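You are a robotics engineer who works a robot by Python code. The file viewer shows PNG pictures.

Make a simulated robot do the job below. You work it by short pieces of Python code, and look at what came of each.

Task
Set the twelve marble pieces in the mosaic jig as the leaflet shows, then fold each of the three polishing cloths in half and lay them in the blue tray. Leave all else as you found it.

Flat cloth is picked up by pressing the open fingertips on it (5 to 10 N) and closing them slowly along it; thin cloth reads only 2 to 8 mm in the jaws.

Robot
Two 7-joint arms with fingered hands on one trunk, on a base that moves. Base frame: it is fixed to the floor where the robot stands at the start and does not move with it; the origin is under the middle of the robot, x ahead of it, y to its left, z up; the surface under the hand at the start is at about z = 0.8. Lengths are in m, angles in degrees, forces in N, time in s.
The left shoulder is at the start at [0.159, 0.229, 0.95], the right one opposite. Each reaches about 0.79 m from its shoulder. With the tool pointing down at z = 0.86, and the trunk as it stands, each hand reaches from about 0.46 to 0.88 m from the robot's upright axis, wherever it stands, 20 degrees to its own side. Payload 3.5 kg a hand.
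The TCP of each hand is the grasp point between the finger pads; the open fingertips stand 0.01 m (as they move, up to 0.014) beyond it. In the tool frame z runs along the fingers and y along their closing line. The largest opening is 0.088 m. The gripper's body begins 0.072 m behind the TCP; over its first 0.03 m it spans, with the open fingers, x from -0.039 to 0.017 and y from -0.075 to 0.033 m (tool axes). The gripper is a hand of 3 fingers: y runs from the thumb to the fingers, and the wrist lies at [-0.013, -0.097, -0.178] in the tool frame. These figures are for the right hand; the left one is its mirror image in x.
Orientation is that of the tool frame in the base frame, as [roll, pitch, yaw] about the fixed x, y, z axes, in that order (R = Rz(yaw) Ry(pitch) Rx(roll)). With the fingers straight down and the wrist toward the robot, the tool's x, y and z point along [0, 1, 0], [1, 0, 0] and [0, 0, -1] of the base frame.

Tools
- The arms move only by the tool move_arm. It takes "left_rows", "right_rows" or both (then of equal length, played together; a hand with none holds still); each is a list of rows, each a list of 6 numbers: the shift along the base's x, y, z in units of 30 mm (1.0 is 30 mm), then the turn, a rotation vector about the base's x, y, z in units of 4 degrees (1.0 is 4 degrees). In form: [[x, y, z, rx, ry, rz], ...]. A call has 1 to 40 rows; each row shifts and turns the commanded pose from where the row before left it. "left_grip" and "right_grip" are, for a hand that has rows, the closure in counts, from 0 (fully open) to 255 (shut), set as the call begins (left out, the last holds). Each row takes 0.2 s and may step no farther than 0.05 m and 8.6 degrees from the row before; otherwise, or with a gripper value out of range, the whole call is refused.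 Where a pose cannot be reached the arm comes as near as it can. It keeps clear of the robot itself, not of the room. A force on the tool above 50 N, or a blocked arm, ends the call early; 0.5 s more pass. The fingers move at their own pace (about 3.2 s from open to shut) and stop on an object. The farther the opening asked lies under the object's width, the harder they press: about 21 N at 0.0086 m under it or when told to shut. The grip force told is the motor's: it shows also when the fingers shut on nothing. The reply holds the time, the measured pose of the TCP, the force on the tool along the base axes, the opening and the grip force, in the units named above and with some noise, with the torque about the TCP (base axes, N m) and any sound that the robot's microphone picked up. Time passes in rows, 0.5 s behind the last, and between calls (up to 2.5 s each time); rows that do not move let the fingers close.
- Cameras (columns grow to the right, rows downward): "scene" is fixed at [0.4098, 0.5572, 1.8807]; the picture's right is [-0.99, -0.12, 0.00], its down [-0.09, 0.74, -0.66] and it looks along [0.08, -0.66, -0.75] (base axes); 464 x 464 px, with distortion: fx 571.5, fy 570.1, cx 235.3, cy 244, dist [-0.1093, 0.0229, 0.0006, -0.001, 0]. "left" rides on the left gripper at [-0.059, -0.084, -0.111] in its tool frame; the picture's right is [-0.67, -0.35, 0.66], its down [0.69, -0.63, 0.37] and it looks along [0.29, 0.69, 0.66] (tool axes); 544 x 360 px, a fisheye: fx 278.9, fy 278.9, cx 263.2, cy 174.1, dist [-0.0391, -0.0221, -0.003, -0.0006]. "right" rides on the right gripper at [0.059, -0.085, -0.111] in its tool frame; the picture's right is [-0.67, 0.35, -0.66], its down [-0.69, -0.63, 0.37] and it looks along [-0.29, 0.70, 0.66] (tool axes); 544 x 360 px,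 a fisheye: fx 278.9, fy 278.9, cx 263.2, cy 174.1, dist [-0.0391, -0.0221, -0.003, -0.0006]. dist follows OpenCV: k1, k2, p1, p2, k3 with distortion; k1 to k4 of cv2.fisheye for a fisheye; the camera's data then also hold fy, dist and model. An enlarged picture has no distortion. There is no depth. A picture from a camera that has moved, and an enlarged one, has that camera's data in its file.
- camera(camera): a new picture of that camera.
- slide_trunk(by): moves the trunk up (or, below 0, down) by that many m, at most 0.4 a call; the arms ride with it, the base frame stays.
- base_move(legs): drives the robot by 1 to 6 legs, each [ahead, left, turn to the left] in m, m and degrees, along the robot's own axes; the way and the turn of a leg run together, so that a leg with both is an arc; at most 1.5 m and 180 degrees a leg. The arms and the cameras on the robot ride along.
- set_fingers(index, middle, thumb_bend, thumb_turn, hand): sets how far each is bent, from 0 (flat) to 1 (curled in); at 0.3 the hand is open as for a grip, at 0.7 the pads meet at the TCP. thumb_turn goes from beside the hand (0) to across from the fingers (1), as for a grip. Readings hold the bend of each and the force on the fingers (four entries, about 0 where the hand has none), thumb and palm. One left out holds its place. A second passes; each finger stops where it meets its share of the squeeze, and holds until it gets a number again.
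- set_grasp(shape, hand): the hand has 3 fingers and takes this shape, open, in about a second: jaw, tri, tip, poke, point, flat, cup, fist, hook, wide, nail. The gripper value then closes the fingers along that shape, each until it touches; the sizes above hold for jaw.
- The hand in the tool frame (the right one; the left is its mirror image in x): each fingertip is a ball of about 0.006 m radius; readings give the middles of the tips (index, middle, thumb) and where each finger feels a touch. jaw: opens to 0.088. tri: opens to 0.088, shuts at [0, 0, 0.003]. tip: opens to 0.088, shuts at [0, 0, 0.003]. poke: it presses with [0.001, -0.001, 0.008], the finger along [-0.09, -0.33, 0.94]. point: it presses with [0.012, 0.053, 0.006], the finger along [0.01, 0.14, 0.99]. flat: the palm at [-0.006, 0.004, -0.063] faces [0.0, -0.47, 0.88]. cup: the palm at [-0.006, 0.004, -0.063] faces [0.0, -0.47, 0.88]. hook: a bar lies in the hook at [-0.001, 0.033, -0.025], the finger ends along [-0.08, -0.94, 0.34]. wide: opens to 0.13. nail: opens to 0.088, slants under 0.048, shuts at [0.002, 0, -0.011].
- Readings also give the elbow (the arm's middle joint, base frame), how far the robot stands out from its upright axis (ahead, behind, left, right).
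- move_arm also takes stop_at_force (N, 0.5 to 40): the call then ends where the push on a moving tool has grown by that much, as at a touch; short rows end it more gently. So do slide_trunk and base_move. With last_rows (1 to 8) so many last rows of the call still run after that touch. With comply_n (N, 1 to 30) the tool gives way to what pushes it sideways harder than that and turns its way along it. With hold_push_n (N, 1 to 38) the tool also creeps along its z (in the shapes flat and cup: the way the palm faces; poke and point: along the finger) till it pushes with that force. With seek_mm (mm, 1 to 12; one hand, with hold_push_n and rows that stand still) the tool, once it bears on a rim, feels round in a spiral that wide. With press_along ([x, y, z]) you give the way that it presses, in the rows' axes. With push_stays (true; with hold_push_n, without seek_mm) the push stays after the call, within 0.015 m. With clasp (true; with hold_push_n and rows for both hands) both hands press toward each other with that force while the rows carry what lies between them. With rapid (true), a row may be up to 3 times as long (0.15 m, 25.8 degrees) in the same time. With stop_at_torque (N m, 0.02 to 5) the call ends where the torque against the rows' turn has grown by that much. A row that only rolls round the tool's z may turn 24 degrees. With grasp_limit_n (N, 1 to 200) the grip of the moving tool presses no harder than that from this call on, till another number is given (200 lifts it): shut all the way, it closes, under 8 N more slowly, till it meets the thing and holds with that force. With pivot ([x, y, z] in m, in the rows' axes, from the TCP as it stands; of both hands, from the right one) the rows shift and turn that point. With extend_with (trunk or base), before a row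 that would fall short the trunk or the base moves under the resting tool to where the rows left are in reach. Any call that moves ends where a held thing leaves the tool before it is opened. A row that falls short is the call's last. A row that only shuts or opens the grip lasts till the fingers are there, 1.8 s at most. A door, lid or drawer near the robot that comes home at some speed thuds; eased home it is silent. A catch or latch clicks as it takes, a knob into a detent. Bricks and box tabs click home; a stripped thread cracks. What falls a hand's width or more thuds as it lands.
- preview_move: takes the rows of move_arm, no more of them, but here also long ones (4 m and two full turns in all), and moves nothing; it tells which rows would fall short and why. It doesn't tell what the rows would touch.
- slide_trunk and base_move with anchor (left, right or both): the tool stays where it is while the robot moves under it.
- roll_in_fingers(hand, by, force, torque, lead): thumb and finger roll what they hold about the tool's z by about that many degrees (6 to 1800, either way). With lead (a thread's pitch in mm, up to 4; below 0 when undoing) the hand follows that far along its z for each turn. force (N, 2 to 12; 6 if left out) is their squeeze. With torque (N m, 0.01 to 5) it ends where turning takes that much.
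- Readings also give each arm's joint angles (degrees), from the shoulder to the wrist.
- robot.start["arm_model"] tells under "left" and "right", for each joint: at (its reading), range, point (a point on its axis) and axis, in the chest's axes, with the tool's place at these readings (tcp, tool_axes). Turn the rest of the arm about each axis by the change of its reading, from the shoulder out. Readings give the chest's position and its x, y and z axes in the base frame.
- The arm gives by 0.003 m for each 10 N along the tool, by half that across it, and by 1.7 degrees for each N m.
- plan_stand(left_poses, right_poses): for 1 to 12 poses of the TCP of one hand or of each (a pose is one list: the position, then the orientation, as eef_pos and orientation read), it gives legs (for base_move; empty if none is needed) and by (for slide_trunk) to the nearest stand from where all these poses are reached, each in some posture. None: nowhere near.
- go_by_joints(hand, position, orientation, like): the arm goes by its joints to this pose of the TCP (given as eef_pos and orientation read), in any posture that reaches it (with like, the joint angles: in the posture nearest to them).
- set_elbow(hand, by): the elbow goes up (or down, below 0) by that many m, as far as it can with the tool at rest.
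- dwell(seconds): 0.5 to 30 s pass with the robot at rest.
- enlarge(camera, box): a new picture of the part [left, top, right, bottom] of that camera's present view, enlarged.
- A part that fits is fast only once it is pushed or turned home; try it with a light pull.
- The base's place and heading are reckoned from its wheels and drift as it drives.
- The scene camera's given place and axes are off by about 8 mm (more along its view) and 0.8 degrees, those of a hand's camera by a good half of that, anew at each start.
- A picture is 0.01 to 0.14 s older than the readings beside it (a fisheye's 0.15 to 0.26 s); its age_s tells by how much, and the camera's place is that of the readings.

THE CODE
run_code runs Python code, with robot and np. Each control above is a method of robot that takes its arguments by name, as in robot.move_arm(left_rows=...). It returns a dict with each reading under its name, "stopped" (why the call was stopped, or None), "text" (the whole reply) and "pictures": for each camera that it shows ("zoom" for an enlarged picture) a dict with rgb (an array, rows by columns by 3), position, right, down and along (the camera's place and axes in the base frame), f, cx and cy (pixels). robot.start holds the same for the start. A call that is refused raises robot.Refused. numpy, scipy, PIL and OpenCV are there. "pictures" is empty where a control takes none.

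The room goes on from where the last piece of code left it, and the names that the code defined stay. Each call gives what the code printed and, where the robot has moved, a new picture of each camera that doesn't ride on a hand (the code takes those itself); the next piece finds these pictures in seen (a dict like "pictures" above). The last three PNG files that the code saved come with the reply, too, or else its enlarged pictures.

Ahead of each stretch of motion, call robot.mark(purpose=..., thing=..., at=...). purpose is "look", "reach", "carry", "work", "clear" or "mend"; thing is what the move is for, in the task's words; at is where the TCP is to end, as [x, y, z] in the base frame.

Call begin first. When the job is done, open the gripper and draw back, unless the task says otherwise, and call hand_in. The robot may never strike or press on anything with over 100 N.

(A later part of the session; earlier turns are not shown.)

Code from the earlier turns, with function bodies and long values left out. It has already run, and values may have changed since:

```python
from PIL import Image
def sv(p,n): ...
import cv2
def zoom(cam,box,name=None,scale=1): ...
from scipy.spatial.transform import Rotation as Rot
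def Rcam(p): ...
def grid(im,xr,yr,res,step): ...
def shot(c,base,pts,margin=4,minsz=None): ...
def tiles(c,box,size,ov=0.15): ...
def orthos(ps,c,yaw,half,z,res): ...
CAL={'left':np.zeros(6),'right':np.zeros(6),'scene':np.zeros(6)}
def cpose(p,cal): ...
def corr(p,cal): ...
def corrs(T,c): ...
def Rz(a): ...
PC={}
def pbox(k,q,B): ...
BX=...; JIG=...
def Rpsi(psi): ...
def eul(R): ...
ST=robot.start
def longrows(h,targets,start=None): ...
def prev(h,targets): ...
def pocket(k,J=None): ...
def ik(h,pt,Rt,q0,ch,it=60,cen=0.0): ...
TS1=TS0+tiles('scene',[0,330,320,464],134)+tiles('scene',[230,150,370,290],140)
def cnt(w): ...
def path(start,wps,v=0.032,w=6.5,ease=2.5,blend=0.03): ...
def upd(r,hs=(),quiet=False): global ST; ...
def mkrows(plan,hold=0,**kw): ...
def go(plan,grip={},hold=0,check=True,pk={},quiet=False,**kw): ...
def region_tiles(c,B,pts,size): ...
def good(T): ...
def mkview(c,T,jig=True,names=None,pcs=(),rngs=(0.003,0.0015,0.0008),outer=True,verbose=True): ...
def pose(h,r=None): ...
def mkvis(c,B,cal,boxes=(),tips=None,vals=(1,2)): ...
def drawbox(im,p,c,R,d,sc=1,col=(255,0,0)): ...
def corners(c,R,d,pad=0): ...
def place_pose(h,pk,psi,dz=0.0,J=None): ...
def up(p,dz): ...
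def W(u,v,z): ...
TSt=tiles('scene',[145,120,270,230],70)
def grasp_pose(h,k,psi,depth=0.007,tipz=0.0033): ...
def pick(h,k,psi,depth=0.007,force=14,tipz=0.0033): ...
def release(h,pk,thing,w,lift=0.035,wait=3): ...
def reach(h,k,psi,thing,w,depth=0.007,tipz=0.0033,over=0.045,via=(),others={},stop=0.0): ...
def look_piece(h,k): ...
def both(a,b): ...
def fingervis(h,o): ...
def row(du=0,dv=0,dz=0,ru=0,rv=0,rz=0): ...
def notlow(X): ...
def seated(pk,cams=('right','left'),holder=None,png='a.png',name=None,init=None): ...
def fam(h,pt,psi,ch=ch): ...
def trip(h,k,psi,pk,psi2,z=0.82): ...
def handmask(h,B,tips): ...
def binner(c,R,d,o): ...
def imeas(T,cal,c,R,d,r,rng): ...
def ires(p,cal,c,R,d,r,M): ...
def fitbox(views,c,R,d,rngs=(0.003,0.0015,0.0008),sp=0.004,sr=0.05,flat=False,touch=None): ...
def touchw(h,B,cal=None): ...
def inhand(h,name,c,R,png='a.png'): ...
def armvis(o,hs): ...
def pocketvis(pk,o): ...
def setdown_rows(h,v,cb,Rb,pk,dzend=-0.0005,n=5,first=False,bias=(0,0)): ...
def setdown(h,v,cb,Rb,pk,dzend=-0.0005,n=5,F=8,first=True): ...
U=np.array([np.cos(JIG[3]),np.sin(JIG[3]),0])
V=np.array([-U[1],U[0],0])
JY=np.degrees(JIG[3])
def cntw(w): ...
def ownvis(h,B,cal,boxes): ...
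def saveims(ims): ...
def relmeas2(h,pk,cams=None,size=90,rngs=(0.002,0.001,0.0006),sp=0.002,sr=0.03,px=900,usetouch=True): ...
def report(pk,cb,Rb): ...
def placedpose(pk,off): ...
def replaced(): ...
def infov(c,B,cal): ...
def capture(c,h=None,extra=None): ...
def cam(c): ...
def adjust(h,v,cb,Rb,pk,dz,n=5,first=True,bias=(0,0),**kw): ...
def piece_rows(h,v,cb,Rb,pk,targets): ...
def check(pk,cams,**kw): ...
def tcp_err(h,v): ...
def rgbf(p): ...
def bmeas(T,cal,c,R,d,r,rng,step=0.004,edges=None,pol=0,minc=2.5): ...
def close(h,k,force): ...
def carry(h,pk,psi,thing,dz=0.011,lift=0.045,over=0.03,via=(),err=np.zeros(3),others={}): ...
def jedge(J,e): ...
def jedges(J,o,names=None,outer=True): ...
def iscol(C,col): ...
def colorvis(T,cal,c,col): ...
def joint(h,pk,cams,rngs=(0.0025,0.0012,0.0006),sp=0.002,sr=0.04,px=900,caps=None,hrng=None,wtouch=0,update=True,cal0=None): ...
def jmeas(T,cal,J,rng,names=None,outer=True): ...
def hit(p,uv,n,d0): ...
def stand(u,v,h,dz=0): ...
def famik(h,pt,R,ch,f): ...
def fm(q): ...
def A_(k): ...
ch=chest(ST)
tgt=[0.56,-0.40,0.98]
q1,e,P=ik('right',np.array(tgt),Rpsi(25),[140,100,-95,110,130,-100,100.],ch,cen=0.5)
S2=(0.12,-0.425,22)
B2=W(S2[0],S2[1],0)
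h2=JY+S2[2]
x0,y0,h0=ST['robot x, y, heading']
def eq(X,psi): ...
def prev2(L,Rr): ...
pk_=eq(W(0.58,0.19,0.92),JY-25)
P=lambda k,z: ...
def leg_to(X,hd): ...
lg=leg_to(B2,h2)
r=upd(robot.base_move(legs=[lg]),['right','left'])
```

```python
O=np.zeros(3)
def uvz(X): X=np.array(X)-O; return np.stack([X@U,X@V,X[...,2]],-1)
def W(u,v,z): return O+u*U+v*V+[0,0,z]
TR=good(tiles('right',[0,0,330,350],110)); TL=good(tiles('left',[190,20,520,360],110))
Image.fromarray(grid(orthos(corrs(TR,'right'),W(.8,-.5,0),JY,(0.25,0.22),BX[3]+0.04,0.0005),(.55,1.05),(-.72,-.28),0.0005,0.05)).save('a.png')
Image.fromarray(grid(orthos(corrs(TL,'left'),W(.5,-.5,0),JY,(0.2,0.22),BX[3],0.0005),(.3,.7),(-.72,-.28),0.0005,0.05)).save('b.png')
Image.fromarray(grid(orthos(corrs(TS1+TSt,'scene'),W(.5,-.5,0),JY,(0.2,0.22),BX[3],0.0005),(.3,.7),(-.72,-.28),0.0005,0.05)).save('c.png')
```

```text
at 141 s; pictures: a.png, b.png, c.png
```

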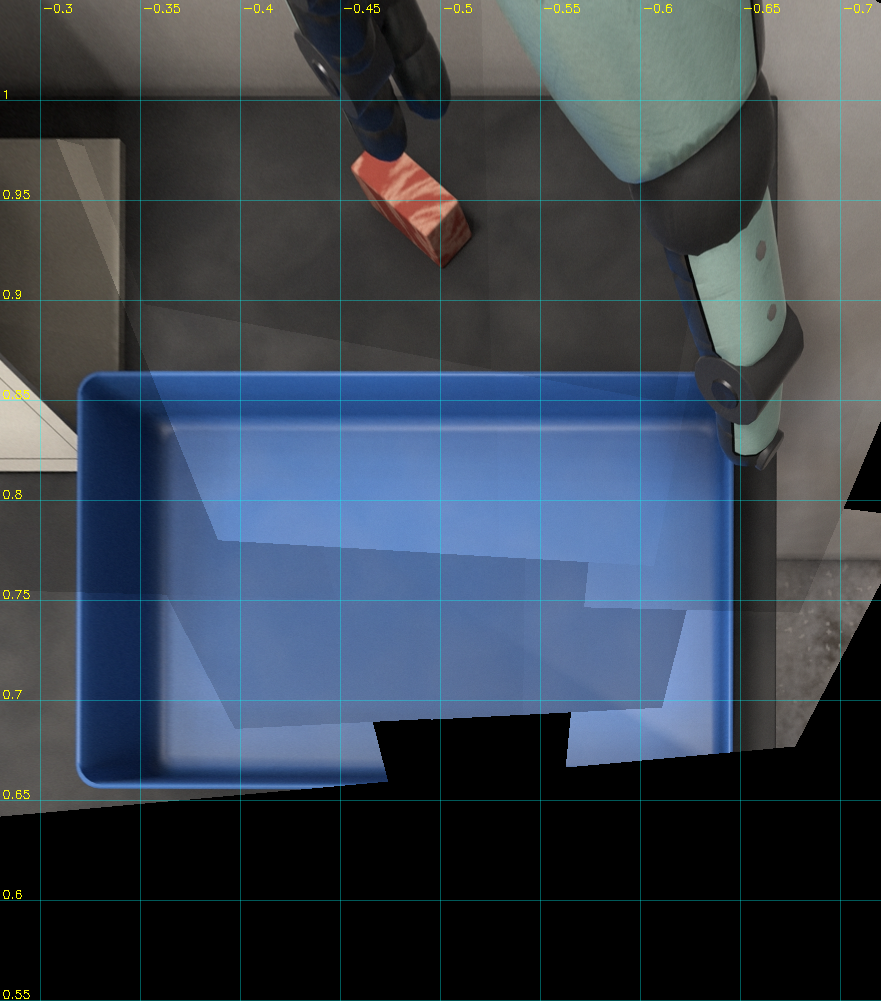

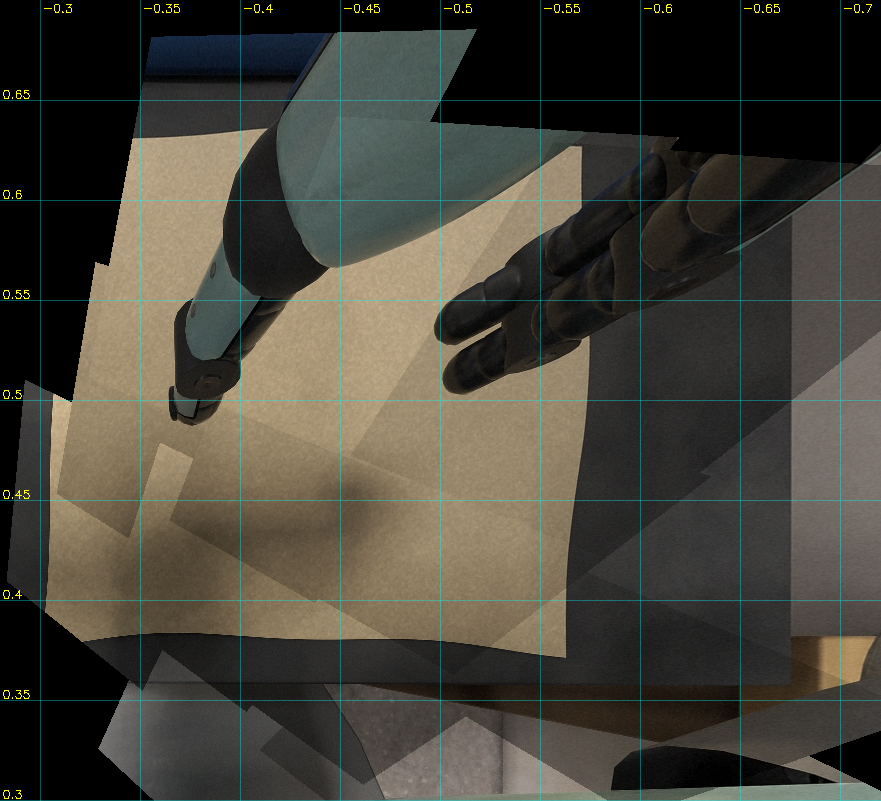

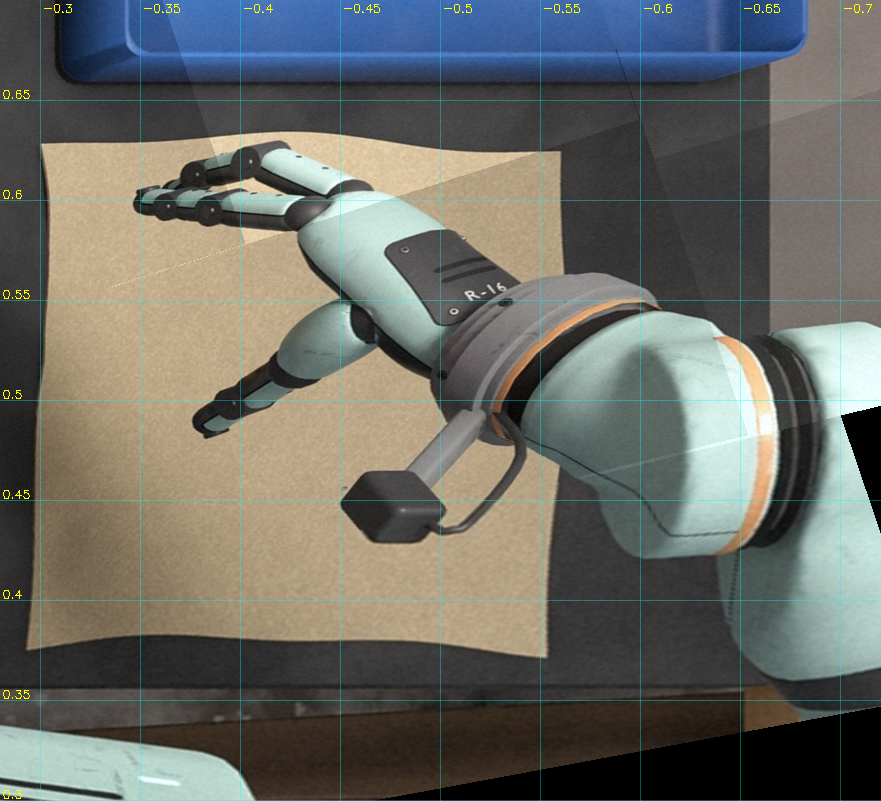

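```python
import dis, io
def D(f):
    # compact listing
    out=[]
    for i in dis.get_instructions(f):
        if i.opname in ('RESUME','PRECALL','PUSH_NULL','CACHE','COPY_FREE_VARS','MAKE_CELL','EXTENDED_ARG'): continue
        a=i.argrepr.replace('NULL + ','').replace('NULL|self + ','')
        op=i.opname
        if op.startswith('LOAD_FAST') or op in('LOAD_GLOBAL','LOAD_CONST','LOAD_DEREF','LOAD_NAME','LOAD_CLOSURE'): s=a if 'code object' not in a else '<code>'
        elif op in('LOAD_ATTR','LOAD_METHOD'): s='.'+a
        elif op.startswith('STORE'): s='=>'+a+';'
        elif op=='BINARY_OP' or op=='COMPARE_OP': s=a
        elif op=='BINARY_SUBSCR': s='[]'
        elif op.startswith('CALL'): s='call%s'%(i.arg)
        elif op.startswith('BUILD'): s=op[6:].lower()+str(i.arg)
        elif op=='POP_TOP': s=';'
        else: s=op+(' '+a if a else '')
        out.append(s)
    print('##',f.__name__ if hasattr(f,'__name__') else f.co_name,':',' '.join(out))
    co=f.__code__ if hasattr(f,'__code__') else f
    for c in co.co_consts:
        if hasattr(c,'co_code'): D(c)
for f in [cam,cpose,corr,replaced,go,mkrows,reach,grasp_pose,look_piece,close,inhand,carry,place_pose]: D(f)
```

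```text
## cam : _CC .get + NULL|self c (None,) call2 0 [] len + NULL LOG call1 bool(!=) POP_JUMP_IF_FALSE to L1 len + NULL LOG call1 _cam + NULL c call1 tuple2 _CC c =>; _CC c [] 1 [] RETURN_VALUE
## cpose : Rcam + NULL p call1 =>R; np .array + NULL|self p 'position' [] call1 cal None 3 BINARY_SLICE R @ + Rot .from_rotvec + NULL|self cal 3 None BINARY_SLICE call1 .as_matrix + NULL|self call0 R @ tuple2 RETURN_VALUE
## corr : cpose + NULL p, cal call2 UNPACK_SEQUENCE =>o, R; dict + NULL p call1 =>q, q; .update + NULL|self o, R 0 [] R 1 [] R 2 [] ('position', 'right', 'down', 'along') call4 ; q RETURN_VALUE
## replaced : PLACED GET_ITER FOR_ITER to L2 =>pk; placedpose + NULL pk POFF pk [] call2 PLACED pk =>; JUMP_BACKWARD to L1 END_FOR ; RETURN_CONST None
## go : mkrows + NULL plan, hold tuple2 map0 pk DICT_MERGE call1 =>rows; check TO_BOOL POP_JUMP_IF_FALSE to L1 robot .preview_move () map0 rows DICT_MERGE call1 'text' [] =>t; 'fall short' t CONTAINS_OP POP_JUMP_IF_FALSE to L1 print + NULL 'NOT MOVED' t call2 ; RETURN_CONST None upd + NULL robot .move_arm () map0 rows DICT_MERGE grip .items + NULL|self call0 GET_ITER h g SWAP map0 SWAP GET_ITER FOR_ITER to L3 UNPACK_SEQUENCE =>h, g; h '_grip' + g MAP_ADD JUMP_BACKWARD to L2 END_FOR ; SWAP =>g; =>h; DICT_MERGE kw DICT_MERGE call1 list + NULL plan call1 quiet call3 RETURN_VALUE SWAP ; SWAP =>g; =>h; RERAISE
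## mkrows : plan .items + NULL|self call0 GET_ITER h w SWAP map0 SWAP GET_ITER FOR_ITER to L2 UNPACK_SEQUENCE =>h, w; h longrows + NULL h path + NULL pose + NULL h call1 w tuple2 map0 kw DICT_MERGE call1 call2 MAP_ADD JUMP_BACKWARD to L1 END_FOR ; =>R; =>h; =>w; max + NULL <code> MAKE_FUNCTION R .values + NULL|self call0 GET_ITER call0 call1 hold + =>n; R .items + NULL|self call0 GET_ITER h v SWAP map0 SWAP GET_ITER FOR_ITER to L4 UNPACK_SEQUENCE =>h, v; h '_rows' + v 0 list1 6 * list1 n len + NULL v call1 - * + MAP_ADD JUMP_BACKWARD to L3 END_FOR ; SWAP =>v; =>h; RETURN_VALUE SWAP ; SWAP =>w; =>h; RERAISE SWAP ; SWAP =>v; =>h; RERAISE
## <genexpr> : RETURN_GENERATOR ; .0 GET_ITER FOR_ITER to L2 =>v; len + NULL v call1 YIELD_VALUE ; JUMP_BACKWARD to L1 END_FOR ; RETURN_CONST None call3 RERAISE
## reach : grasp_pose + NULL h, k psi, depth tipz call5 UNPACK_SEQUENCE =>pg, Rg; robot .mark + NULL|self 'reach' thing, pg .tolist + NULL|self call0 ('purpose', 'thing', 'at') call3 ; go + NULL h list0 via LIST_EXTEND up + NULL pg, over call2 Rg tuple2 LIST_APPEND up + NULL pg 0.022 call2 Rg 0.014 tuple3 LIST_APPEND up + NULL pg, stop call2 Rg 0.012 tuple3 LIST_APPEND map1 others DICT_UPDATE h cnt + NULL w call1 map1 1 ('hold',) call3 =>r; r POP_JUMP_IF_NONE to L1 print + NULL 'off' pose + NULL h call1 0 [] up + NULL pg, stop call2 - 1000 * .round + NULL|self 1 call1 call2 ; r RETURN_VALUE
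## grasp_pose : Rpsi + NULL psi call1 =>R, h; 'left' bool(==) POP_JUMP_IF_FALSE to L1 0.0012 JUMP_FORWARD to L2 -0.0012 =>sx; np .array + NULL|self list0 PC k [] None 2 BINARY_SLICE LIST_EXTEND BX 3 [] 0.02 + depth - tipz + LIST_APPEND call1 R, sx -0.0007 0 list3 @ - R tuple2 RETURN_VALUE
## look_piece : cam + NULL h call1 =>B; pbox + NULL k PC k [] BX call3 UNPACK_SEQUENCE =>c, R; =>d, _; good + NULL region_tiles + NULL h, B corners + NULL c, R d 0.004 call4 90 call4 call1 =>T; fitbox + NULL T CAL h [] mkvis + NULL h, B CAL h [] (1,) ('vals',) call4 tuple3 list1 c, R d 0.03 ('sr',) call5 UNPACK_SEQUENCE =>c, R; =>Ms, info; =>sd; toolof + NULL h, B call2 UNPACK_SEQUENCE =>p, Rt; print + NULL 'piece in tool frame' Rt .T c, p - @ 1000 * .round + NULL|self 1 call1 'eul' eul + NULL R call1 .round + NULL|self 1 call1 'tool' eul + NULL Rt call1 .round + NULL|self 1 call1 info, sd 1000 * .round + NULL|self 1 call1 call8 ; RETURN_CONST None
## close : upd + NULL robot .move_arm () map0 h '_rows' + 0 list1 6 * list1 h '_grip' + 255 map2 DICT_MERGE 'grasp_limit_n' force map1 DICT_MERGE call1 h list1 call2 =>r; inhand + NULL h, k list2 pbox + NULL k PC k [] BX call3 None 2 BINARY_SLICE LIST_EXTEND call6 call0 RETURN_VALUE
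## inhand : cam + NULL h call1 =>B; dims + NULL name call1 =>d; good + NULL region_tiles + NULL h, B corners + NULL c, R d 0.004 call4 90 call4 call1 =>T; fitbox + NULL T CAL h [] mkvis + NULL h, B CAL h [] (1,) ('vals',) call4 tuple3 list1 c, R d 0.0006 touchw + NULL h, B call2 ('flat', 'touch') call6 UNPACK_SEQUENCE =>c, R; =>Ms, info; =>sd; toolof + NULL h, B call2 UNPACK_SEQUENCE =>p, Rt; name, Rt .T c, p - @ Rt .T R @ tuple3 HELD h =>; print + NULL 'in hand' HELD h [] 1 [] 1000 * .round + NULL|self 1 call1 'world eul' eul + NULL R call1 .round + NULL|self 2 call1 'c' c .round + NULL|self 4 call1 info 'sd' sd 1000 * .round + NULL|self 1 call1 call9 ; corr + NULL shot + NULL h corr + NULL B CAL h [] call2 corners + NULL c, R d 0.008 call4 call3 CAL h [] call2 =>z; cv2 .resize + NULL|self z 'rgb' [] None 1.4 1.4 cv2 .INTER_CUBIC ('fx', 'fy', 'interpolation') call5 =>im; 255 im 255.0 / 0.75 ** * .astype + NULL|self np .uint8 call1 =>im; drawbox + NULL im, z c, R d 1.4 call6 ; drawpts + NULL im, z Ms 0 [] 1.4 call4 ; Image .fromarray + NULL|self im call1 .save + NULL|self png call1 ; c, R tuple2 RETURN_VALUE
## carry : pose + NULL h call1 UNPACK_SEQUENCE =>p0, R0; place_pose + NULL h, pk psi, dz call4 UNPACK_SEQUENCE =>p1, R1; p1, err - =>p1; robot .mark + NULL|self 'carry' thing up + NULL p1, dz UNARY_NEGATIVE call2 .tolist + NULL|self call0 ('purpose', 'thing', 'at') call3 ; go + NULL h up + NULL p0, lift call2 R0 0.018 tuple3 list1 via LIST_EXTEND up + NULL p1, over call2 R1 tuple2 LIST_APPEND p1, R1 0.014 tuple3 LIST_APPEND map1 others DICT_UPDATE 4 ('hold',) call2 =>r; r POP_JUMP_IF_NONE to L1 print + NULL 'off' pose + NULL h call1 0 [] p1 - 1000 * .round + NULL|self 1 call1 call2 ; r RETURN_VALUE
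## place_pose : J POP_JUMP_IF_NOT_NONE to L1 JIG JUMP_FORWARD to L2 J =>J; HELD h [] UNPACK_SEQUENCE =>name, ch; =>Rh; POCK pk [] UNPACK_SEQUENCE =>a0, a1; =>b0, b1; pocket + NULL pk J call2 0 0 0.01 dz + list3 + =>c; a1, a0 - b1, b0 - bool(==) POP_JUMP_IF_FALSE to L3 list0 (0, 1, 2, 3) LIST_EXTEND JUMP_FORWARD to L5 a1, a0 - b1, b0 - bool(>) POP_JUMP_IF_FALSE to L4 0 2 list2 JUMP_FORWARD to L5 1 3 list2 =>ks; min + NULL J Rh tuple2 <code> MAKE_FUNCTION SET_FUNCTION_ATTRIBUTE closure ks GET_ITER call0 psi tuple1 <code> MAKE_FUNCTION SET_FUNCTION_ATTRIBUTE closure ('key',) call2 =>R; c, R ch @ - R tuple2 RETURN_VALUE
## <genexpr> : RETURN_GENERATOR ; .0 GET_ITER FOR_ITER to L2 =>k; Rz + NULL J 3 [] k np .pi * 2 / + call1 Rh .T @ YIELD_VALUE ; JUMP_BACKWARD to L1 END_FOR ; RETURN_CONST None call3 RERAISE
## <lambda> : Rot .from_matrix + NULL|self R Rpsi + NULL psi call1 .T @ call1 .magnitude + NULL|self call0 RETURN_VALUE
at 141 s; pictures: none, as the robot has not moved
```

```python
for f in [joint,piece_rows,setdown,adjust,release,check,tcp_err,row,cnt,cntw,W,uvz,pocket,A_]: D(f)
sv(cam('scene'),'a.png'); sv(cam('right'),'b.png'); sv(cam('left'),'c.png')
```

```text
f : un x call1 UNPACK_SEQUENCE =>C, xh; =>O, xh; np .r_ sp list1 3 * sr list1 3 * tuple2 [] / list1 zip + NULL pl O call2 GET_ITER k o_ SWAP list0 SWAP GET_ITER FOR_ITER to L2 UNPACK_SEQUENCE =>k, o_; o_ POFF k [] - PSIG k [] / LIST_APPEND JUMP_BACKWARD to L1 END_FOR ; SWAP =>o_; =>k; + =>R_; held TO_BOOL POP_JUMP_IF_FALSE to L3 hp C 0 [] xh call2 UNPACK_SEQUENCE =>c_, Rb_; zip + NULL cams caps C MM call4 GET_ITER FOR_ITER to L12 UNPACK_SEQUENCE =>c; UNPACK_SEQUENCE =>B, T; =>cal, m; R_ .append + NULL|self cal CAL c [] - np .r_ 0.002 list1 3 * 0.002 list1 3 * tuple2 [] / call1 ; m 'J' [] TO_BOOL POP_JUMP_IF_FALSE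 to L5 R_ .append + NULL|self rob + NULL jres + NULL B, cal JIG m 'J' [] call4 sg / call1 call1 ; zip + NULL pl O call2 GET_ITER FOR_ITER to L8 UNPACK_SEQUENCE =>k, o_; m 'P' [] .get + NULL|self k call1 TO_BOOL POP_JUMP_IF_TRUE to L7 JUMP_BACKWARD to L6 R_ .append + NULL|self 0.7 rob + NULL bres + NULL B, cal list2 placedpose + NULL k, o_ call2 LIST_EXTEND dims + NULL k call1 LIST_APPEND r LIST_APPEND m 'P' [] k [] LIST_APPEND call6 call0 sg 1.3 * / call1 * call1 ; JUMP_BACKWARD to L6 END_FOR ; held TO_BOOL POP_JUMP_IF_TRUE to L9 JUMP_BACKWARD to L4 R_, c h bool(==) POP_JUMP_IF_FALSE to L10 0.5 JUMP_FORWARD to L11 1 rob + NULL bres + NULL B, cal c_ Rb_ d r m 'H' [] call7 sg 1.3 * / call1 * 0.4 rob + NULL ires + NULL B, cal c_, Rb_ d r m 'I' [] call7 0.4 / call1 * list2 += =>R_; JUMP_BACKWARD to L4 END_FOR ; np .concatenate + NULL|self R_ call1 RETURN_VALUE SWAP ; SWAP =>o_; =>k; RERAISE
## st : len + NULL e call1 TO_BOOL POP_JUMP_IF_FALSE to L1 '%d/%.2f' len + NULL e call1 np .median + NULL|self np .abs + NULL|self e call1 call1 tuple2 % RETURN_VALUE '-' RETURN_VALUE
## piece_rows : v .p =>B; toolof + NULL h, B call2 UNPACK_SEQUENCE =>p, Rt; cpose + NULL B CAL h [] call2 UNPACK_SEQUENCE =>o0, Rc0; cpose + NULL B, v .cal call2 UNPACK_SEQUENCE =>o1, Rc1; Rc1 .T Rc0 @ =>D, o1; D, p o0 - @ + =>pw; min + NULL <code> MAKE_FUNCTION range + NULL 4 call1 GET_ITER call0 Rb tuple1 <code> MAKE_FUNCTION SET_FUNCTION_ATTRIBUTE closure ('key',) call2 =>Rg; list0 =>rows; pw .copy + NULL|self call0 =>pl; np .eye + NULL|self 3 call1 =>Rl; targets GET_ITER FOR_ITER to L2 UNPACK_SEQUENCE =>du; =>dv; =>dz; =>ru; =>rv; =>rz; =>n; Rot .from_rotvec + NULL|self ru U * rv V * + 0 0 rz list3 + True ('degrees',) call2 .as_matrix + NULL|self call0 Rg @ =>Rn; pocket + NULL pk call1 du U * dv V * + 0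 0 dz list3 + 1000 / + Rn None None slice2 2 tuple2 [] 0.01 * + =>cg; Rn Rb .T @ =>dR; cg dR pw, cb - @ + =>pn; D .T pn pl - @ =>dp; D .T Rot .from_matrix + NULL|self dR Rl .T @ call1 .as_rotvec + NULL|self True ('degrees',) call1 @ =>rv_; print + NULL 'step mm' uvz + NULL dp call1 1000 * .round + NULL|self 2 call1 'turn' uvz + NULL rv_ call1 .round + NULL|self 2 call1 call4 ; rows np .r_ dp 0.03 / n / rv_ 4 / n / tuple2 [] .tolist + NULL|self call0 list1 n * += =>rows; pn dR =>Rl; =>pl; JUMP_BACKWARD to L1 END_FOR ; rows RETURN_VALUE
## <genexpr> : RETURN_GENERATOR ; .0 GET_ITER FOR_ITER to L2 =>k; Rz + NULL JIG 3 [] k np .pi * 2 / + call1 YIELD_VALUE ; JUMP_BACKWARD to L1 END_FOR ; RETURN_CONST None call3 RERAISE
## <lambda> : Rot .from_matrix + NULL|self R Rb .T @ call1 .magnitude + NULL|self call0 RETURN_VALUE
## setdown : np .array + NULL|self ST h '_force' + [] call1 =>f0; setdown_rows + NULL h, v cb, Rb pk, dzend n, first call8 =>rows; pose + NULL h call1 0 [] 2 [] =>z0; upd + NULL robot .move_arm () map0 h '_rows' + rows 0 list1 6 * list1 + map1 DICT_MERGE 'stop_at_force' F map1 DICT_MERGE call1 h list1 call2 =>r; print + NULL 'went down' round + NULL z0 pose + NULL h call1 0 [] 2 [] - 1000 * 1 call2 'dF' np .array + NULL|self r, h '_force' + [] call1 f0 - call4 ; RETURN_CONST None
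## adjust : setdown_rows + NULL h, v cb, Rb pk, dz n, first bias call9 =>rows; upd + NULL robot .move_arm () map0 h '_rows' + rows 0 list1 6 * list1 2 * + map1 DICT_MERGE kw DICT_MERGE call1 h list1 call2 RETURN_VALUE
## release : HELD h [] 0 [] =>name; POCK pk [] UNPACK_SEQUENCE =>a0, a1; =>b0, b1; pocket + NULL pk call1 list0 (0, 0, 0.01) LIST_EXTEND + Rz + NULL JIG 3 [] b1, b0 - a1, a0 - bool(>) POP_JUMP_IF_FALSE to L1 np .pi 2 / JUMP_FORWARD to L2 0 + call1 tuple2 PLACED pk =>; PC .pop + NULL|self name None call2 ; HELD .pop + NULL|self h call1 ; pose + NULL h call1 UNPACK_SEQUENCE =>p0, R0; robot .mark + NULL|self 'clear' thing up + NULL p0, lift call2 .tolist + NULL|self call0 ('purpose', 'thing', 'at') call3 ; 0 list1 6 * list1 wait * longrows + NULL h path + NULL p0, R0 tuple2 up + NULL p0, lift call2 R0 0.02 tuple3 list1 1.5 ('ease',) call3 p0, R0 tuple2 call3 + =>rows; upd + NULL robot .move_arm () map0 h '_rows' + rows, h '_grip' + cnt + NULL w call1 map2 DICT_MERGE call1 h list1 call2 RETURN_VALUE
## check : joint + NULL None None cams tuple3 'update' False map1 kw DICT_MERGE call1 =>v; PLACED pk [] UNPACK_SEQUENCE =>c0, R0; dims + NULL pk call1 =>d; list0 =>views; PLACED .items + NULL|self call0 GET_ITER k c R SWAP list0 SWAP GET_ITER FOR_ITER to L3 UNPACK_SEQUENCE =>k; UNPACK_SEQUENCE =>c, R; k, pk bool(!=) POP_JUMP_IF_TRUE to L2 JUMP_BACKWARD to L1 c, R dims + NULL k call1 tuple3 LIST_APPEND JUMP_BACKWARD to L1 END_FOR ; =>others; =>c; =>k; =>R; zip + NULL cams, v .caps call2 GET_ITER FOR_ITER to L11 UNPACK_SEQUENCE =>c; UNPACK_SEQUENCE =>B, T; v .cals c [] =>cal; cpose + NULL B, cal call2 0 [] =>o; both + NULL both + NULL infov + NULL c, B cal call3 armvis + NULL o ('left', 'right') GET_ITER x SWAP list0 SWAP GET_ITER FOR_ITER to L7 =>x; x c bool(!=) POP_JUMP_IF_TRUE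 to L6 JUMP_BACKWARD to L5 x LIST_APPEND JUMP_BACKWARD to L5 END_FOR ; SWAP =>x; call2 call2 both + NULL notlow mkvis + NULL c, B cal, others call4 call2 call2 =>vis; ('left', 'right') GET_ITER FOR_ITER to L10 =>x; x c bool(!=) POP_JUMP_IF_TRUE to L9 JUMP_BACKWARD to L8 both + NULL vis fingervis + NULL x o call2 call2 =>vis; JUMP_BACKWARD to L8 END_FOR ; views .append + NULL|self T, cal vis tuple3 call1 ; JUMP_BACKWARD to L4 END_FOR ; fitbox + NULL views, c0 R0, d (0.002, 0.001, 0.0006) 0.002 0.04 ('rngs', 'sp', 'sr') call7 UNPACK_SEQUENCE =>cb; =>Rb; =>Ms; =>info; =>sd; report + NULL pk cb Rb call3 ; print + NULL info sd 1000 * .round + NULL|self 1 call1 call2 ; list0 =>ims; zip + NULL cams, v .caps Ms call3 GET_ITER FOR_ITER to L13 UNPACK_SEQUENCE =>c; UNPACK_SEQUENCE =>B, T; =>M; corr + NULL shot + NULL c corr + NULL B, v .cals c [] call2 corners + NULL cb Rb d 0.012 call4 call3 v .cals c [] call2 =>z; 800 z 'rgb' [] .shape 0 [] / =>sc; cv2 .resize + NULL|self z 'rgb' [] (800, 800) cv2 .INTER_CUBIC ('interpolation',) call3 =>im; 255 im 255.0 / 0.75 ** * .astype + NULL|self np .uint8 call1 =>im; drawbox + NULL im z list2 PLACED pk [] LIST_EXTEND d LIST_APPEND sc LIST_APPEND call6 call0 ; drawpts + NULL im z M sc call4 ; ims .append + NULL|self im call1 ; JUMP_BACKWARD to L12 END_FOR ; saveims + NULL ims call1 ; RETURN_CONST None SWAP ; SWAP =>R; =>c; =>k; RERAISE SWAP ; SWAP =>x; RERAISE
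## tcp_err : toolof + NULL h, v .p call2 UNPACK_SEQUENCE =>p, Rt; cpose + NULL v .p CAL h [] call2 UNPACK_SEQUENCE =>o0, Rc0; cpose + NULL v .p v .cal call2 UNPACK_SEQUENCE =>o1, Rc1; o1, Rc1 .T Rc0 @ p, o0 - @ + p - RETURN_VALUE
## row : np .r_ du U * dv V * + 0 0 dz list3 + 30 / ru U * rv V * + 0 0 rz list3 + 4 / tuple2 [] .tolist + NULL|self call0 RETURN_VALUE
## cnt : int + NULL np .clip + NULL|self round + NULL 255 1 w 0.088 / - * call1 0 255 call3 call1 RETURN_VALUE
## cntw : int + NULL np .clip + NULL|self round + NULL 255 1 w 0.13 / - * call1 0 255 call3 call1 RETURN_VALUE
## W : O u U * + v V * + 0 0 z list3 + RETURN_VALUE
## uvz : np .array + NULL|self X call1 O - =>X; np .stack + NULL|self X U @ X V @ X (Ellipsis, 2) [] list3 -1 call2 RETURN_VALUE
## pocket : POCK k [] UNPACK_SEQUENCE =>a0, a1; =>b0, b1; J POP_JUMP_IF_NOT_NONE to L1 JIG JUMP_FORWARD to L2 J =>J; jw + NULL J, a0 a1 + 0.015 * b0, b1 + 0.015 * J 9 [] UNARY_NEGATIVE list3 call2 RETURN_VALUE
## A_ : np .degrees + NULL|self PC k [] 2 [] call1 RETURN_VALUE
at 141 s; pictures: a.png, b.png, c.png
```

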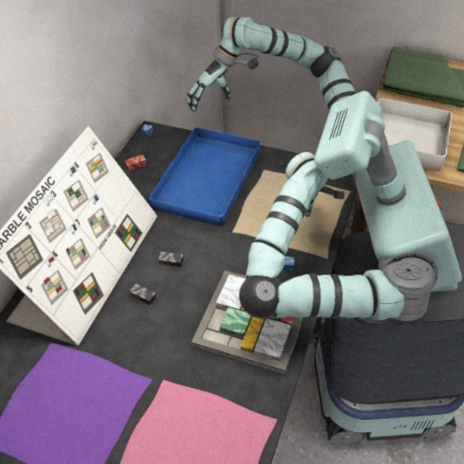

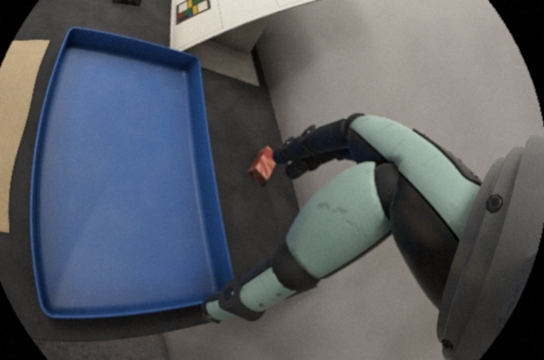

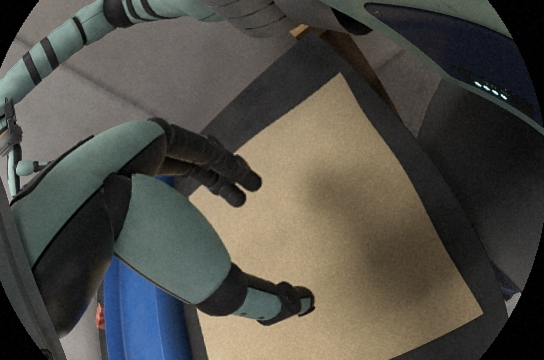

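```python
for f in [joint,path,longrows,prev,mkview,stand,leg_to,Rpsi,pose,upd,fitbox]:
    try:
        import io,contextlib
        s=io.StringIO()
        with contextlib.redirect_stdout(s): D(f)
        print(s.getvalue().split('\n')[0][:5200])
    except Exception as e: print(e)
z=zoom('scene',[0,120,170,350],'a.png',2)
```

```text
i SWAP list0 SWAP GET_ITER FOR_ITER to L10 =>i; max + NULL np .linalg .norm + NULL|self P, i 1 + [] P, i [] - call1 vs, i [] / np .degrees + NULL|self Rot .from_matrix + NULL|self Rs, i 1 + [] Rs, i [] .T @ call1 .magnitude + NULL|self call0 call1 w / 0.001 call3 LIST_APPEND JUMP_BACKWARD to L9 END_FOR ; =>d; =>i; np .r_ 0 np .cumsum + NULL|self d call1 tuple2 [] =>s, s; -1 [] =>L; min + NULL ease np .sqrt + NULL|self L ease * call1 call2 =>e; L e + =>T; int + NULL np .ceil + NULL|self T call1 call1 =>n; np .arange + NULL|self 1 n 1 + call2 n / T * =>t; T e bool(>) POP_JUMP_IF_FALSE to L11 L T e - / JUMP_FORWARD to L12 1 =>vv; L T e tuple3 <code> MAKE_FUNCTION SET_FUNCTION_ATTRIBUTE closure =>S; np .clip + NULL|self S t call1 0 L call3 =>ss; Slerp + NULL s Rot .from_matrix + NULL|self Rs call1 call2 =>sl; np .array + NULL|self P call1 =>P; list0 =>out; ss GET_ITER FOR_ITER to L18 =>x; len + NULL wps call1 1 bool(>) POP_JUMP_IF_FALSE to L14 blend TO_BOOL POP_JUMP_IF_FALSE to L14 min + NULL x L x - 0.9 call3 JUMP_FORWARD to L15 0 =>hw; np .clip + NULL|self x np .linspace + NULL|self hw UNARY_NEGATIVE hw 7 call3 + 0 L call3 =>xs; out .append + NULL|self np .array + NULL|self range + NULL 3 call1 GET_ITER k SWAP list0 SWAP GET_ITER FOR_ITER to L17 =>k; np .interp + NULL|self xs s, P None None slice2 k tuple2 [] call3 .mean + NULL|self call0 LIST_APPEND JUMP_BACKWARD to L16 END_FOR ; SWAP =>k; call1 sl xs call1 .mean + NULL|self call0 .as_matrix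 + NULL|self call0 tuple2 call1 ; JUMP_BACKWARD to L13 END_FOR ; out RETURN_VALUE SWAP ; SWAP =>a; RERAISE SWAP ; SWAP =>a; RERAISE SWAP ; SWAP =>a; RERAISE SWAP ; SWAP =>i; RERAISE SWAP ; SWAP =>k; RERAISE
## longrows : start COPY TO_BOOL POP_JUMP_IF_TRUE to L1 ; pose + NULL h call1 UNPACK_SEQUENCE =>p, R; list0 =>rows; targets GET_ITER FOR_ITER to L3 UNPACK_SEQUENCE =>q, Q; np .array + NULL|self q float call2 =>q, rows; .append + NULL|self np .r_ q, p - 0.03 / Rot .from_matrix + NULL|self Q, R .T @ call1 .as_rotvec + NULL|self True ('degrees',) call1 4 / tuple2 [] .tolist + NULL|self call0 call1 ; q, Q =>R, p; JUMP_BACKWARD to L2 END_FOR ; rows RETURN_VALUE
## prev : robot .preview_move () map0 h '_rows' + longrows + NULL h, targets call2 map1 DICT_MERGE call1 RETURN_VALUE
## mkview : View + NULL call0 =>v; c v =>c; good + NULL T call1 v =>T; v .T 0 [] v =>p; CAL c [] .copy + NULL|self call0 v =>cal; pcs GET_ITER k SWAP map0 SWAP GET_ITER FOR_ITER to L2 =>k, k; None MAP_ADD JUMP_BACKWARD to L1 END_FOR ; SWAP =>k; v =>pcs; rngs GET_ITER FOR_ITER to L10 =>rng; jig TO_BOOL POP_JUMP_IF_FALSE to L4 jmeas + NULL v .T v .cal JIG rng, names outer call6 JUMP_FORWARD to L5 list0 v =>JM; pcs GET_ITER k SWAP map0 SWAP GET_ITER FOR_ITER to L7 =>k, k; bmeas + NULL v .T v .cal list2 pbox + NULL k PC k [] BX call3 LIST_EXTEND rng LIST_APPEND call6 call0 MAP_ADD JUMP_BACKWARD to L6 END_FOR ; SWAP =>k; v =>pcs; rng 0.001 bool(<) POP_JUMP_IF_FALSE to L8 0.15 JUMP_FORWARD to L9 rng 200 * =>sg; least_squares + NULL c sg v tuple3 <code> MAKE_FUNCTION SET_FUNCTION_ATTRIBUTE closure v .cal 0.001 ('x_scale',) call3 =>s, s; .x v =>cal; JUMP_BACKWARD to L3 END_FOR ; verbose TO_BOOL POP_JUMP_IF_FALSE to L15 v .JM TO_BOOL POP_JUMP_IF_FALSE to L11 jres + NULL v .p v .cal JIG v .JM call4 =>e; print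 + NULL c 'jig' len + NULL e call1 np .median + NULL|self np .abs + NULL|self e call1 call1 .round + NULL|self 3 call1 np .abs + NULL|self e call1 0.2 < .mean + NULL|self call0 .round + NULL|self 2 call1 ' ' ('end',) call6 ; pcs GET_ITER FOR_ITER to L14 =>k; bres + NULL v .p v .cal list2 pbox + NULL k PC k [] BX call3 LIST_EXTEND v .pcs k [] LIST_APPEND call6 call0 =>e; len + NULL e call1 TO_BOOL POP_JUMP_IF_TRUE to L13 JUMP_BACKWARD to L12 print + NULL k len + NULL e call1 np .median + NULL|self np .abs + NULL|self e call1 call1 .round + NULL|self 2 call1 ' ' ('end',) call4 ; JUMP_BACKWARD to L12 END_FOR ; print + NULL 'dcal' v .cal CAL c [] - 1000 * .round + NULL|self 1 call1 call2 ; v RETURN_VALUE SWAP ; SWAP =>k; RERAISE SWAP ; SWAP =>k; RERAISE
## stand : W + NULL u, v 0 call3 =>X; chest_at + NULL X 0 [] X 1 [] JY h + dz call4 RETURN_VALUE
## leg_to : ST 'robot x, y, heading' [] UNPACK_SEQUENCE =>x0, y0; =>h0, hd; h0 - =>th; Rz + NULL np .radians + NULL|self h0, th 2 / + call1 UNARY_NEGATIVE call1 np .r_ X None 2 BINARY_SLICE 0 tuple2 [] x0, y0 0 list3 - @ =>d; abs + NULL th call1 0.1 bool(<) POP_JUMP_IF_FALSE to L1 1 JUMP_FORWARD to L2 np .radians + NULL|self th 2 / call1 np .sin + NULL|self np .radians + NULL|self th 2 / call1 call1 / =>k; float + NULL d 0 [] k * call1 float + NULL d 1 [] k * call1 float + NULL th call1 list3 RETURN_VALUE
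## Rpsi : np .radians + NULL|self psi call1 =>t; np .array + NULL|self np .cos + NULL|self t call1 np .sin + NULL|self t call1 0 list3 call1 =>y; np .array + NULL|self list0 (0, 0, -1.0) LIST_EXTEND call1 =>z; np .array + NULL|self np .cross + NULL|self y, z call2 y, z list3 call1 .T RETURN_VALUE
## pose : r POP_JUMP_IF_NONE to L1 np .array + NULL|self r, h '_eef_pos' + [] call1 Reul + NULL r, h '_orientation' + [] call1 tuple2 RETURN_VALUE toolof + NULL h cam + NULL h call1 call2 RETURN_VALUE
## upd : r =>ST; LOG .append + NULL|self r .items + NULL|self call0 GET_ITER k v SWAP map0 SWAP GET_ITER FOR_ITER to L3 UNPACK_SEQUENCE =>k, v; k 'pictures' bool(!=) POP_JUMP_IF_TRUE to L2 JUMP_BACKWARD to L1 k, v MAP_ADD JUMP_BACKWARD to L1 END_FOR ; SWAP =>v; =>k; call1 ; quiet TO_BOOL POP_JUMP_IF_TRUE to L4 show + NULL r, hs call2 ; r RETURN_VALUE SWAP ; SWAP =>v; =>k; RERAISE
## fitbox : c .copy + NULL|self call0 R .copy + NULL|self call0 SWAP =>c0; =>R0; np .zeros + NULL|self 6 call1 =>x; BX 2 [] =>r; flat TO_BOOL POP_JUMP_IF_TRUE to L1 np .r_ sp list1 3 * sr list1 3 * tuple2 [] JUMP_FORWARD to L2 np .r_ sp, sp flat 0.004 0.004 sr tuple6 [] =>sig; R0 c0 tuple2 <code> MAKE_FUNCTION SET_FUNCTION_ATTRIBUTE closure =>un; d touch un tuple3 <code> MAKE_FUNCTION SET_FUNCTION_ATTRIBUTE closure =>tres; rngs GET_ITER FOR_ITER to L6 =>rng; list0 =>Ms; list0 =>Is; views GET_ITER FOR_ITER to L5 UNPACK_SEQUENCE =>T, cal; =>vis; vis VIS 0 =>; Ms .append + NULL|self bmeas + NULL T, cal list2 un x call1 LIST_EXTEND d LIST_APPEND r LIST_APPEND rng LIST_APPEND call6 0.003 2.0 ('step', 'minc') const_key_map2 call1 call1 ; Is .append + NULL|self imeas + NULL T, cal list2 un x call1 LIST_EXTEND d LIST_APPEND r LIST_APPEND max + NULL rng 0.001 call2 LIST_APPEND call6 call0 call1 ; None VIS 0 =>; JUMP_BACKWARD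 to L4 END_FOR ; max + NULL 0.15 rng 150 * call2 =>sg; Is Ms d r sg sig tres un views tuple9 <code> MAKE_FUNCTION SET_FUNCTION_ATTRIBUTE closure =>f; least_squares + NULL f, x 0.001 ('x_scale',) call3 =>s, s; .x =>x; JUMP_BACKWARD to L3 END_FOR ; np .sqrt + NULL|self np .diag + NULL|self np .linalg .inv + NULL|self s .jac .T s .jac @ call1 call1 call1 =>sd; list0 =>info; zip + NULL views Ms Is call3 GET_ITER FOR_ITER to L12 UNPACK_SEQUENCE UNPACK_SEQUENCE =>T, cal; =>vis; =>M; =>I; bres + NULL T 0 [] cal list2 un x call1 LIST_EXTEND d LIST_APPEND r LIST_APPEND M LIST_APPEND call6 call0 =>e; ires + NULL T 0 [] cal list2 un x call1 LIST_EXTEND d LIST_APPEND r LIST_APPEND I LIST_APPEND call6 call0 =>i; info .append + NULL|self '%d pts %d edges med %.2f | inner %d med %.2f' len + NULL e call1 len + NULL M call1 len + NULL e call1 TO_BOOL POP_JUMP_IF_FALSE to L8 np .median + NULL|self np .abs + NULL|self e call1 call1 JUMP_FORWARD to L9 0 len + NULL i call1 len + NULL i call1 TO_BOOL POP_JUMP_IF_FALSE to L10 np .median + NULL|self np .abs + NULL|self i call1 call1 JUMP_FORWARD to L11 0 tuple5 % call1 ; JUMP_BACKWARD to L7 END_FOR ; touch POP_JUMP_IF_NONE to L13 info .append + NULL|self 'touch %s' tres x call1 0.6 * .round + NULL|self 1 call1 % call1 ; list0 un x call1 LIST_EXTEND zip + NULL Ms Is call2 GET_ITER M I SWAP list0 SWAP GET_ITER FOR_ITER to L15 UNPACK_SEQUENCE =>M; =>I; M I + LIST_APPEND JUMP_BACKWARD to L14 END_FOR ; SWAP =>I; =>M; LIST_APPEND info LIST_APPEND sd LIST_APPEND call6 RETURN_VALUE SWAP ; SWAP =>I; =>M; RERAISE
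at 141 s; pictures: a.png
```

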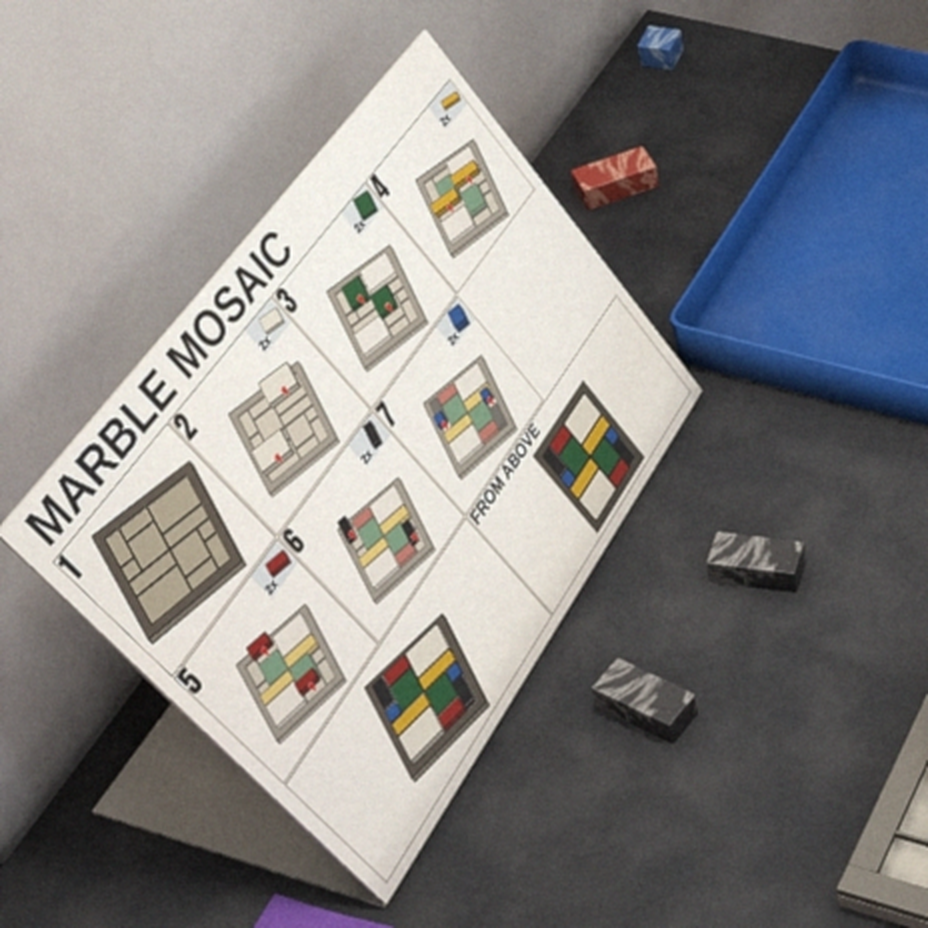

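```python
import copy
def reframe(d,dth=0.0,C=None):
    """things appear moved by d (world) and turned by dth (deg) about C"""
    global O,U,V,JY
    C=np.r_[JIG[:2],0] if C is None else np.r_[C[:2],0]
    Rr=Rz(np.radians(dth)); d=np.r_[d[:2],0]
    T=lambda X: Rr@(np.array(X,float)-C)+C+d
    p=cam('scene'); o,Rc=cpose(p,CAL['scene']); R0=Rcam(p)
    o2=T(o); Rc2=Rc@Rr.T
    CAL['scene']=np.r_[R0@(o2-np.array(p['position'])),Rot.from_matrix(Rc2@R0.T).as_rotvec()]
    JIG[:2]=T(np.r_[JIG[:2],0])[:2]; JIG[3]+=np.radians(dth)
    for k in PC:
        PC[k]=np.r_[T(np.r_[PC[k][:2],0])[:2],PC[k][2]+np.radians(dth)]
    O=T(O); U=Rr@U; V=Rr@V; JY=JY+dth
    replaced()
BK=copy.deepcopy((JIG,PC,CAL,O,U,V,JY))
print(cam('scene')['position'])
o0,R0_=cpose(cam('scene'),CAL['scene'])
reframe(-0.0095*V)
o1,R1_=cpose(cam('scene'),CAL['scene']); print(o1-o0,np.abs(R1_-R0_).max())
B=cam('right')
for k in ['redB']:
    c,R,d=pbox(k,PC[k],BX)[:3]
    T=good(region_tiles('right',B,corners(c,R,d+0.004) if False else corners(c,R,d,0.008),90))
    cb,Rb,Ms,info,sd=fitbox([(T,CAL['right'],mkvis('right',B,CAL['right'],vals=(1,)))],c,R,d,rngs=(0.005,0.003,0.0015,0.0008),flat=0.0004)
    print(k,(uvz(cb)-uvz(c))*1000,eul(Rb)-eul(R),info,sd*1000)
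    z=corr(shot('right',corr(B,CAL['right']),corners(c,R,d,0.012)),CAL['right'])
    sc=900/z['rgb'].shape[0]; im=cv2.resize(z['rgb'],None,fx=sc,fy=sc,interpolation=cv2.INTER_CUBIC)
    drawbox(im,z,cb,Rb,d,sc); Image.fromarray(im).save('a.png')
print(prev('right',[(pose('right')[0]+[0.03,0,0],pose('right')[1])])['text'])
```

```text
[0.4098 0.5572 1.8807]
[-0.00201029 -0.00928487  0.        ] 1.1102230246251565e-16
redB [-2.42527274 -1.5203601  -0.0977913 ] [ 0.00465999  0.27319636 -0.22051699] ['50 pts 6 edges med 0.06 | inner 17 med 0.43'] [0.3438703  0.09351033 0.30239526 3.36748278 3.05877076 2.30126659]
every row is in reach
right fingertips at the last pose, as now bent (base frame): [[0.716, -0.713, 0.979], [0.724, -0.724, 0.979], [0.631, -0.778, 0.98]]
at 141 s; pictures: scene, a.png
```

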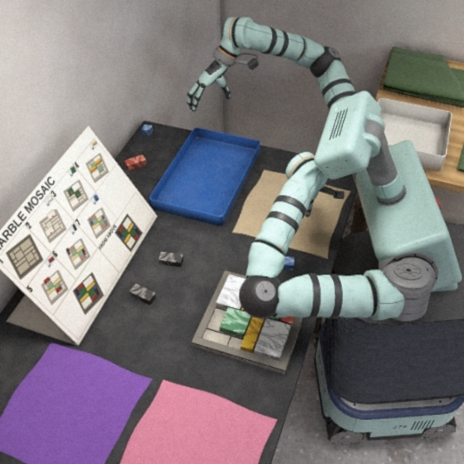

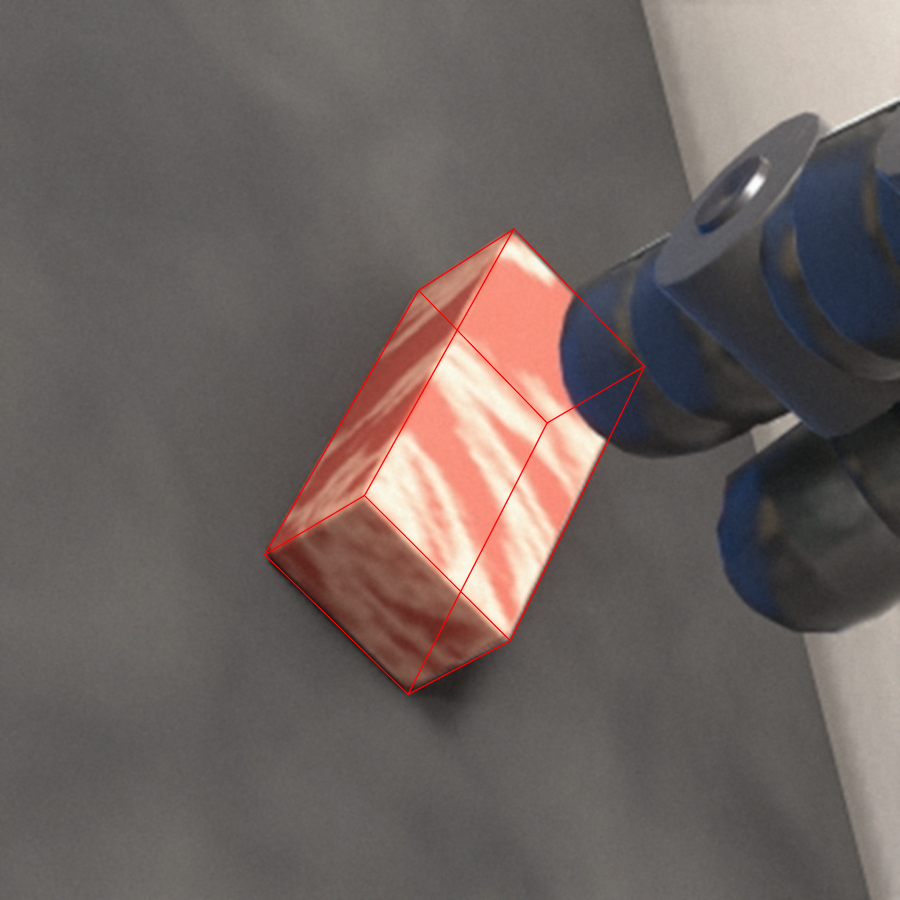

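```python
PC['redB']=np.r_[cb[:2],np.radians(eul(Rb)[2])]
def cn(h,w): return cntw(w) if ST[h+'_shape']=='wide' else cnt(w)
print(ST['right_shape'],ST['right_fingertips'],A_('redB'))
pg,Rg=grasp_pose('right','redB',A_('redB'),0.0038,0.0033)
plan={'right':[(up(pg,0.075),Rg),(up(pg,0.025),Rg,0.014),(up(pg,0.003),Rg,0.012)],
      'left':[(W(0.56,-0.1,0.92),Rpsi(JY-60)),(W(0.58,0.19,0.92),Rpsi(JY-25))]}
rows=mkrows(plan,4)
print(len(rows['left_rows']),robot.preview_move(**rows)['text'])
robot.mark(purpose='reach',thing='red marble piece',at=pg.tolist())
r=go(plan,{'right':cn('right',0.068),'left':cnt(0.068)},hold=4)
if r is not None:
    print((pose('right')[0]-up(pg,0.003))*1000, ST['right_fingertips'])
    look_piece('right','redB')
    sv(cam('right'),'a.png'); sv(cam('left'),'b.png')
```

```text
wide [[0.0038, 0.0518, 0.0007], [-0.0087, 0.053, 0.0009], [-0.0002, -0.0533, 0.0]] 35.43222702767794
26 every row is in reach
left fingertips at the last pose, as now bent (base frame): [[0.632, 0.027, 0.916], [0.641, 0.039, 0.916], [0.575, 0.077, 0.918]]
right fingertips at the last pose, as now bent (base frame): [[0.9, -0.632, 0.821], [0.908, -0.644, 0.821], [0.816, -0.698, 0.822]]
t 146.9 stopped None chest [0.1309, -0.4284, 0.935] [-0.041, 0.414]
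  right [0.8595, -0.6673, 0.8227] [-179.9, -0.2, 125.4] F [0.9, 0.4, -1.2] w 0.07 gf 0.1 ff [0.0, 0.0, 0.0, 0.1, 0.0, 0.0] 
    q [104.5, 62.7, -56.9, 43.3, 118.6, -79.1, -1.2] tips [[0.0051, 0.0407, 0.0042], [-0.0096, 0.0397, 0.0026], [0.0002, -0.0414, 0.0031]]
  left [0.6053, 0.053, 0.9198] [-179.8, 0.0, 52.6] F [0.3, 1.0, -1.4] w 0.0672 gf 0.1 ff [0.0, 0.0, 0.1, 0.0, 0.0, 0.0] 
    q [92.5, 81.1, -30.6, 67.3, 138.5, -109.4, 1.4] tips [[-0.0049, 0.0404, 0.0031], [0.0101, 0.0398, 0.0043], [0.0006, -0.0408, 0.0025]]
   left_mean force : [-0.23, 0.13, -1.87]
   right_mean force : [0.68, 0.32, 0.41]
   left joints allow a turn about the tool's z of : [30.0, -160.0]
   right joints allow a turn about the tool's z of : [100.0, -10.0]
[ 0.41439237 -1.78800018 -0.31339788] [[0.0051, 0.0407, 0.0042], [-0.0096, 0.0397, 0.0026], [0.0002, -0.0414, 0.0031]]
piece in tool frame [-2.5 -2.  13.1] eul [-0.4  0.1 35.4] tool [-179.8   -0.2  125.4] ['44 pts 5 edges med 0.03 | inner 14 med 0.29'] [ 0.2  0.1  0.3 10.3  6.7  3.7]
at 147 s; pictures: scene, a.png, b.png
```

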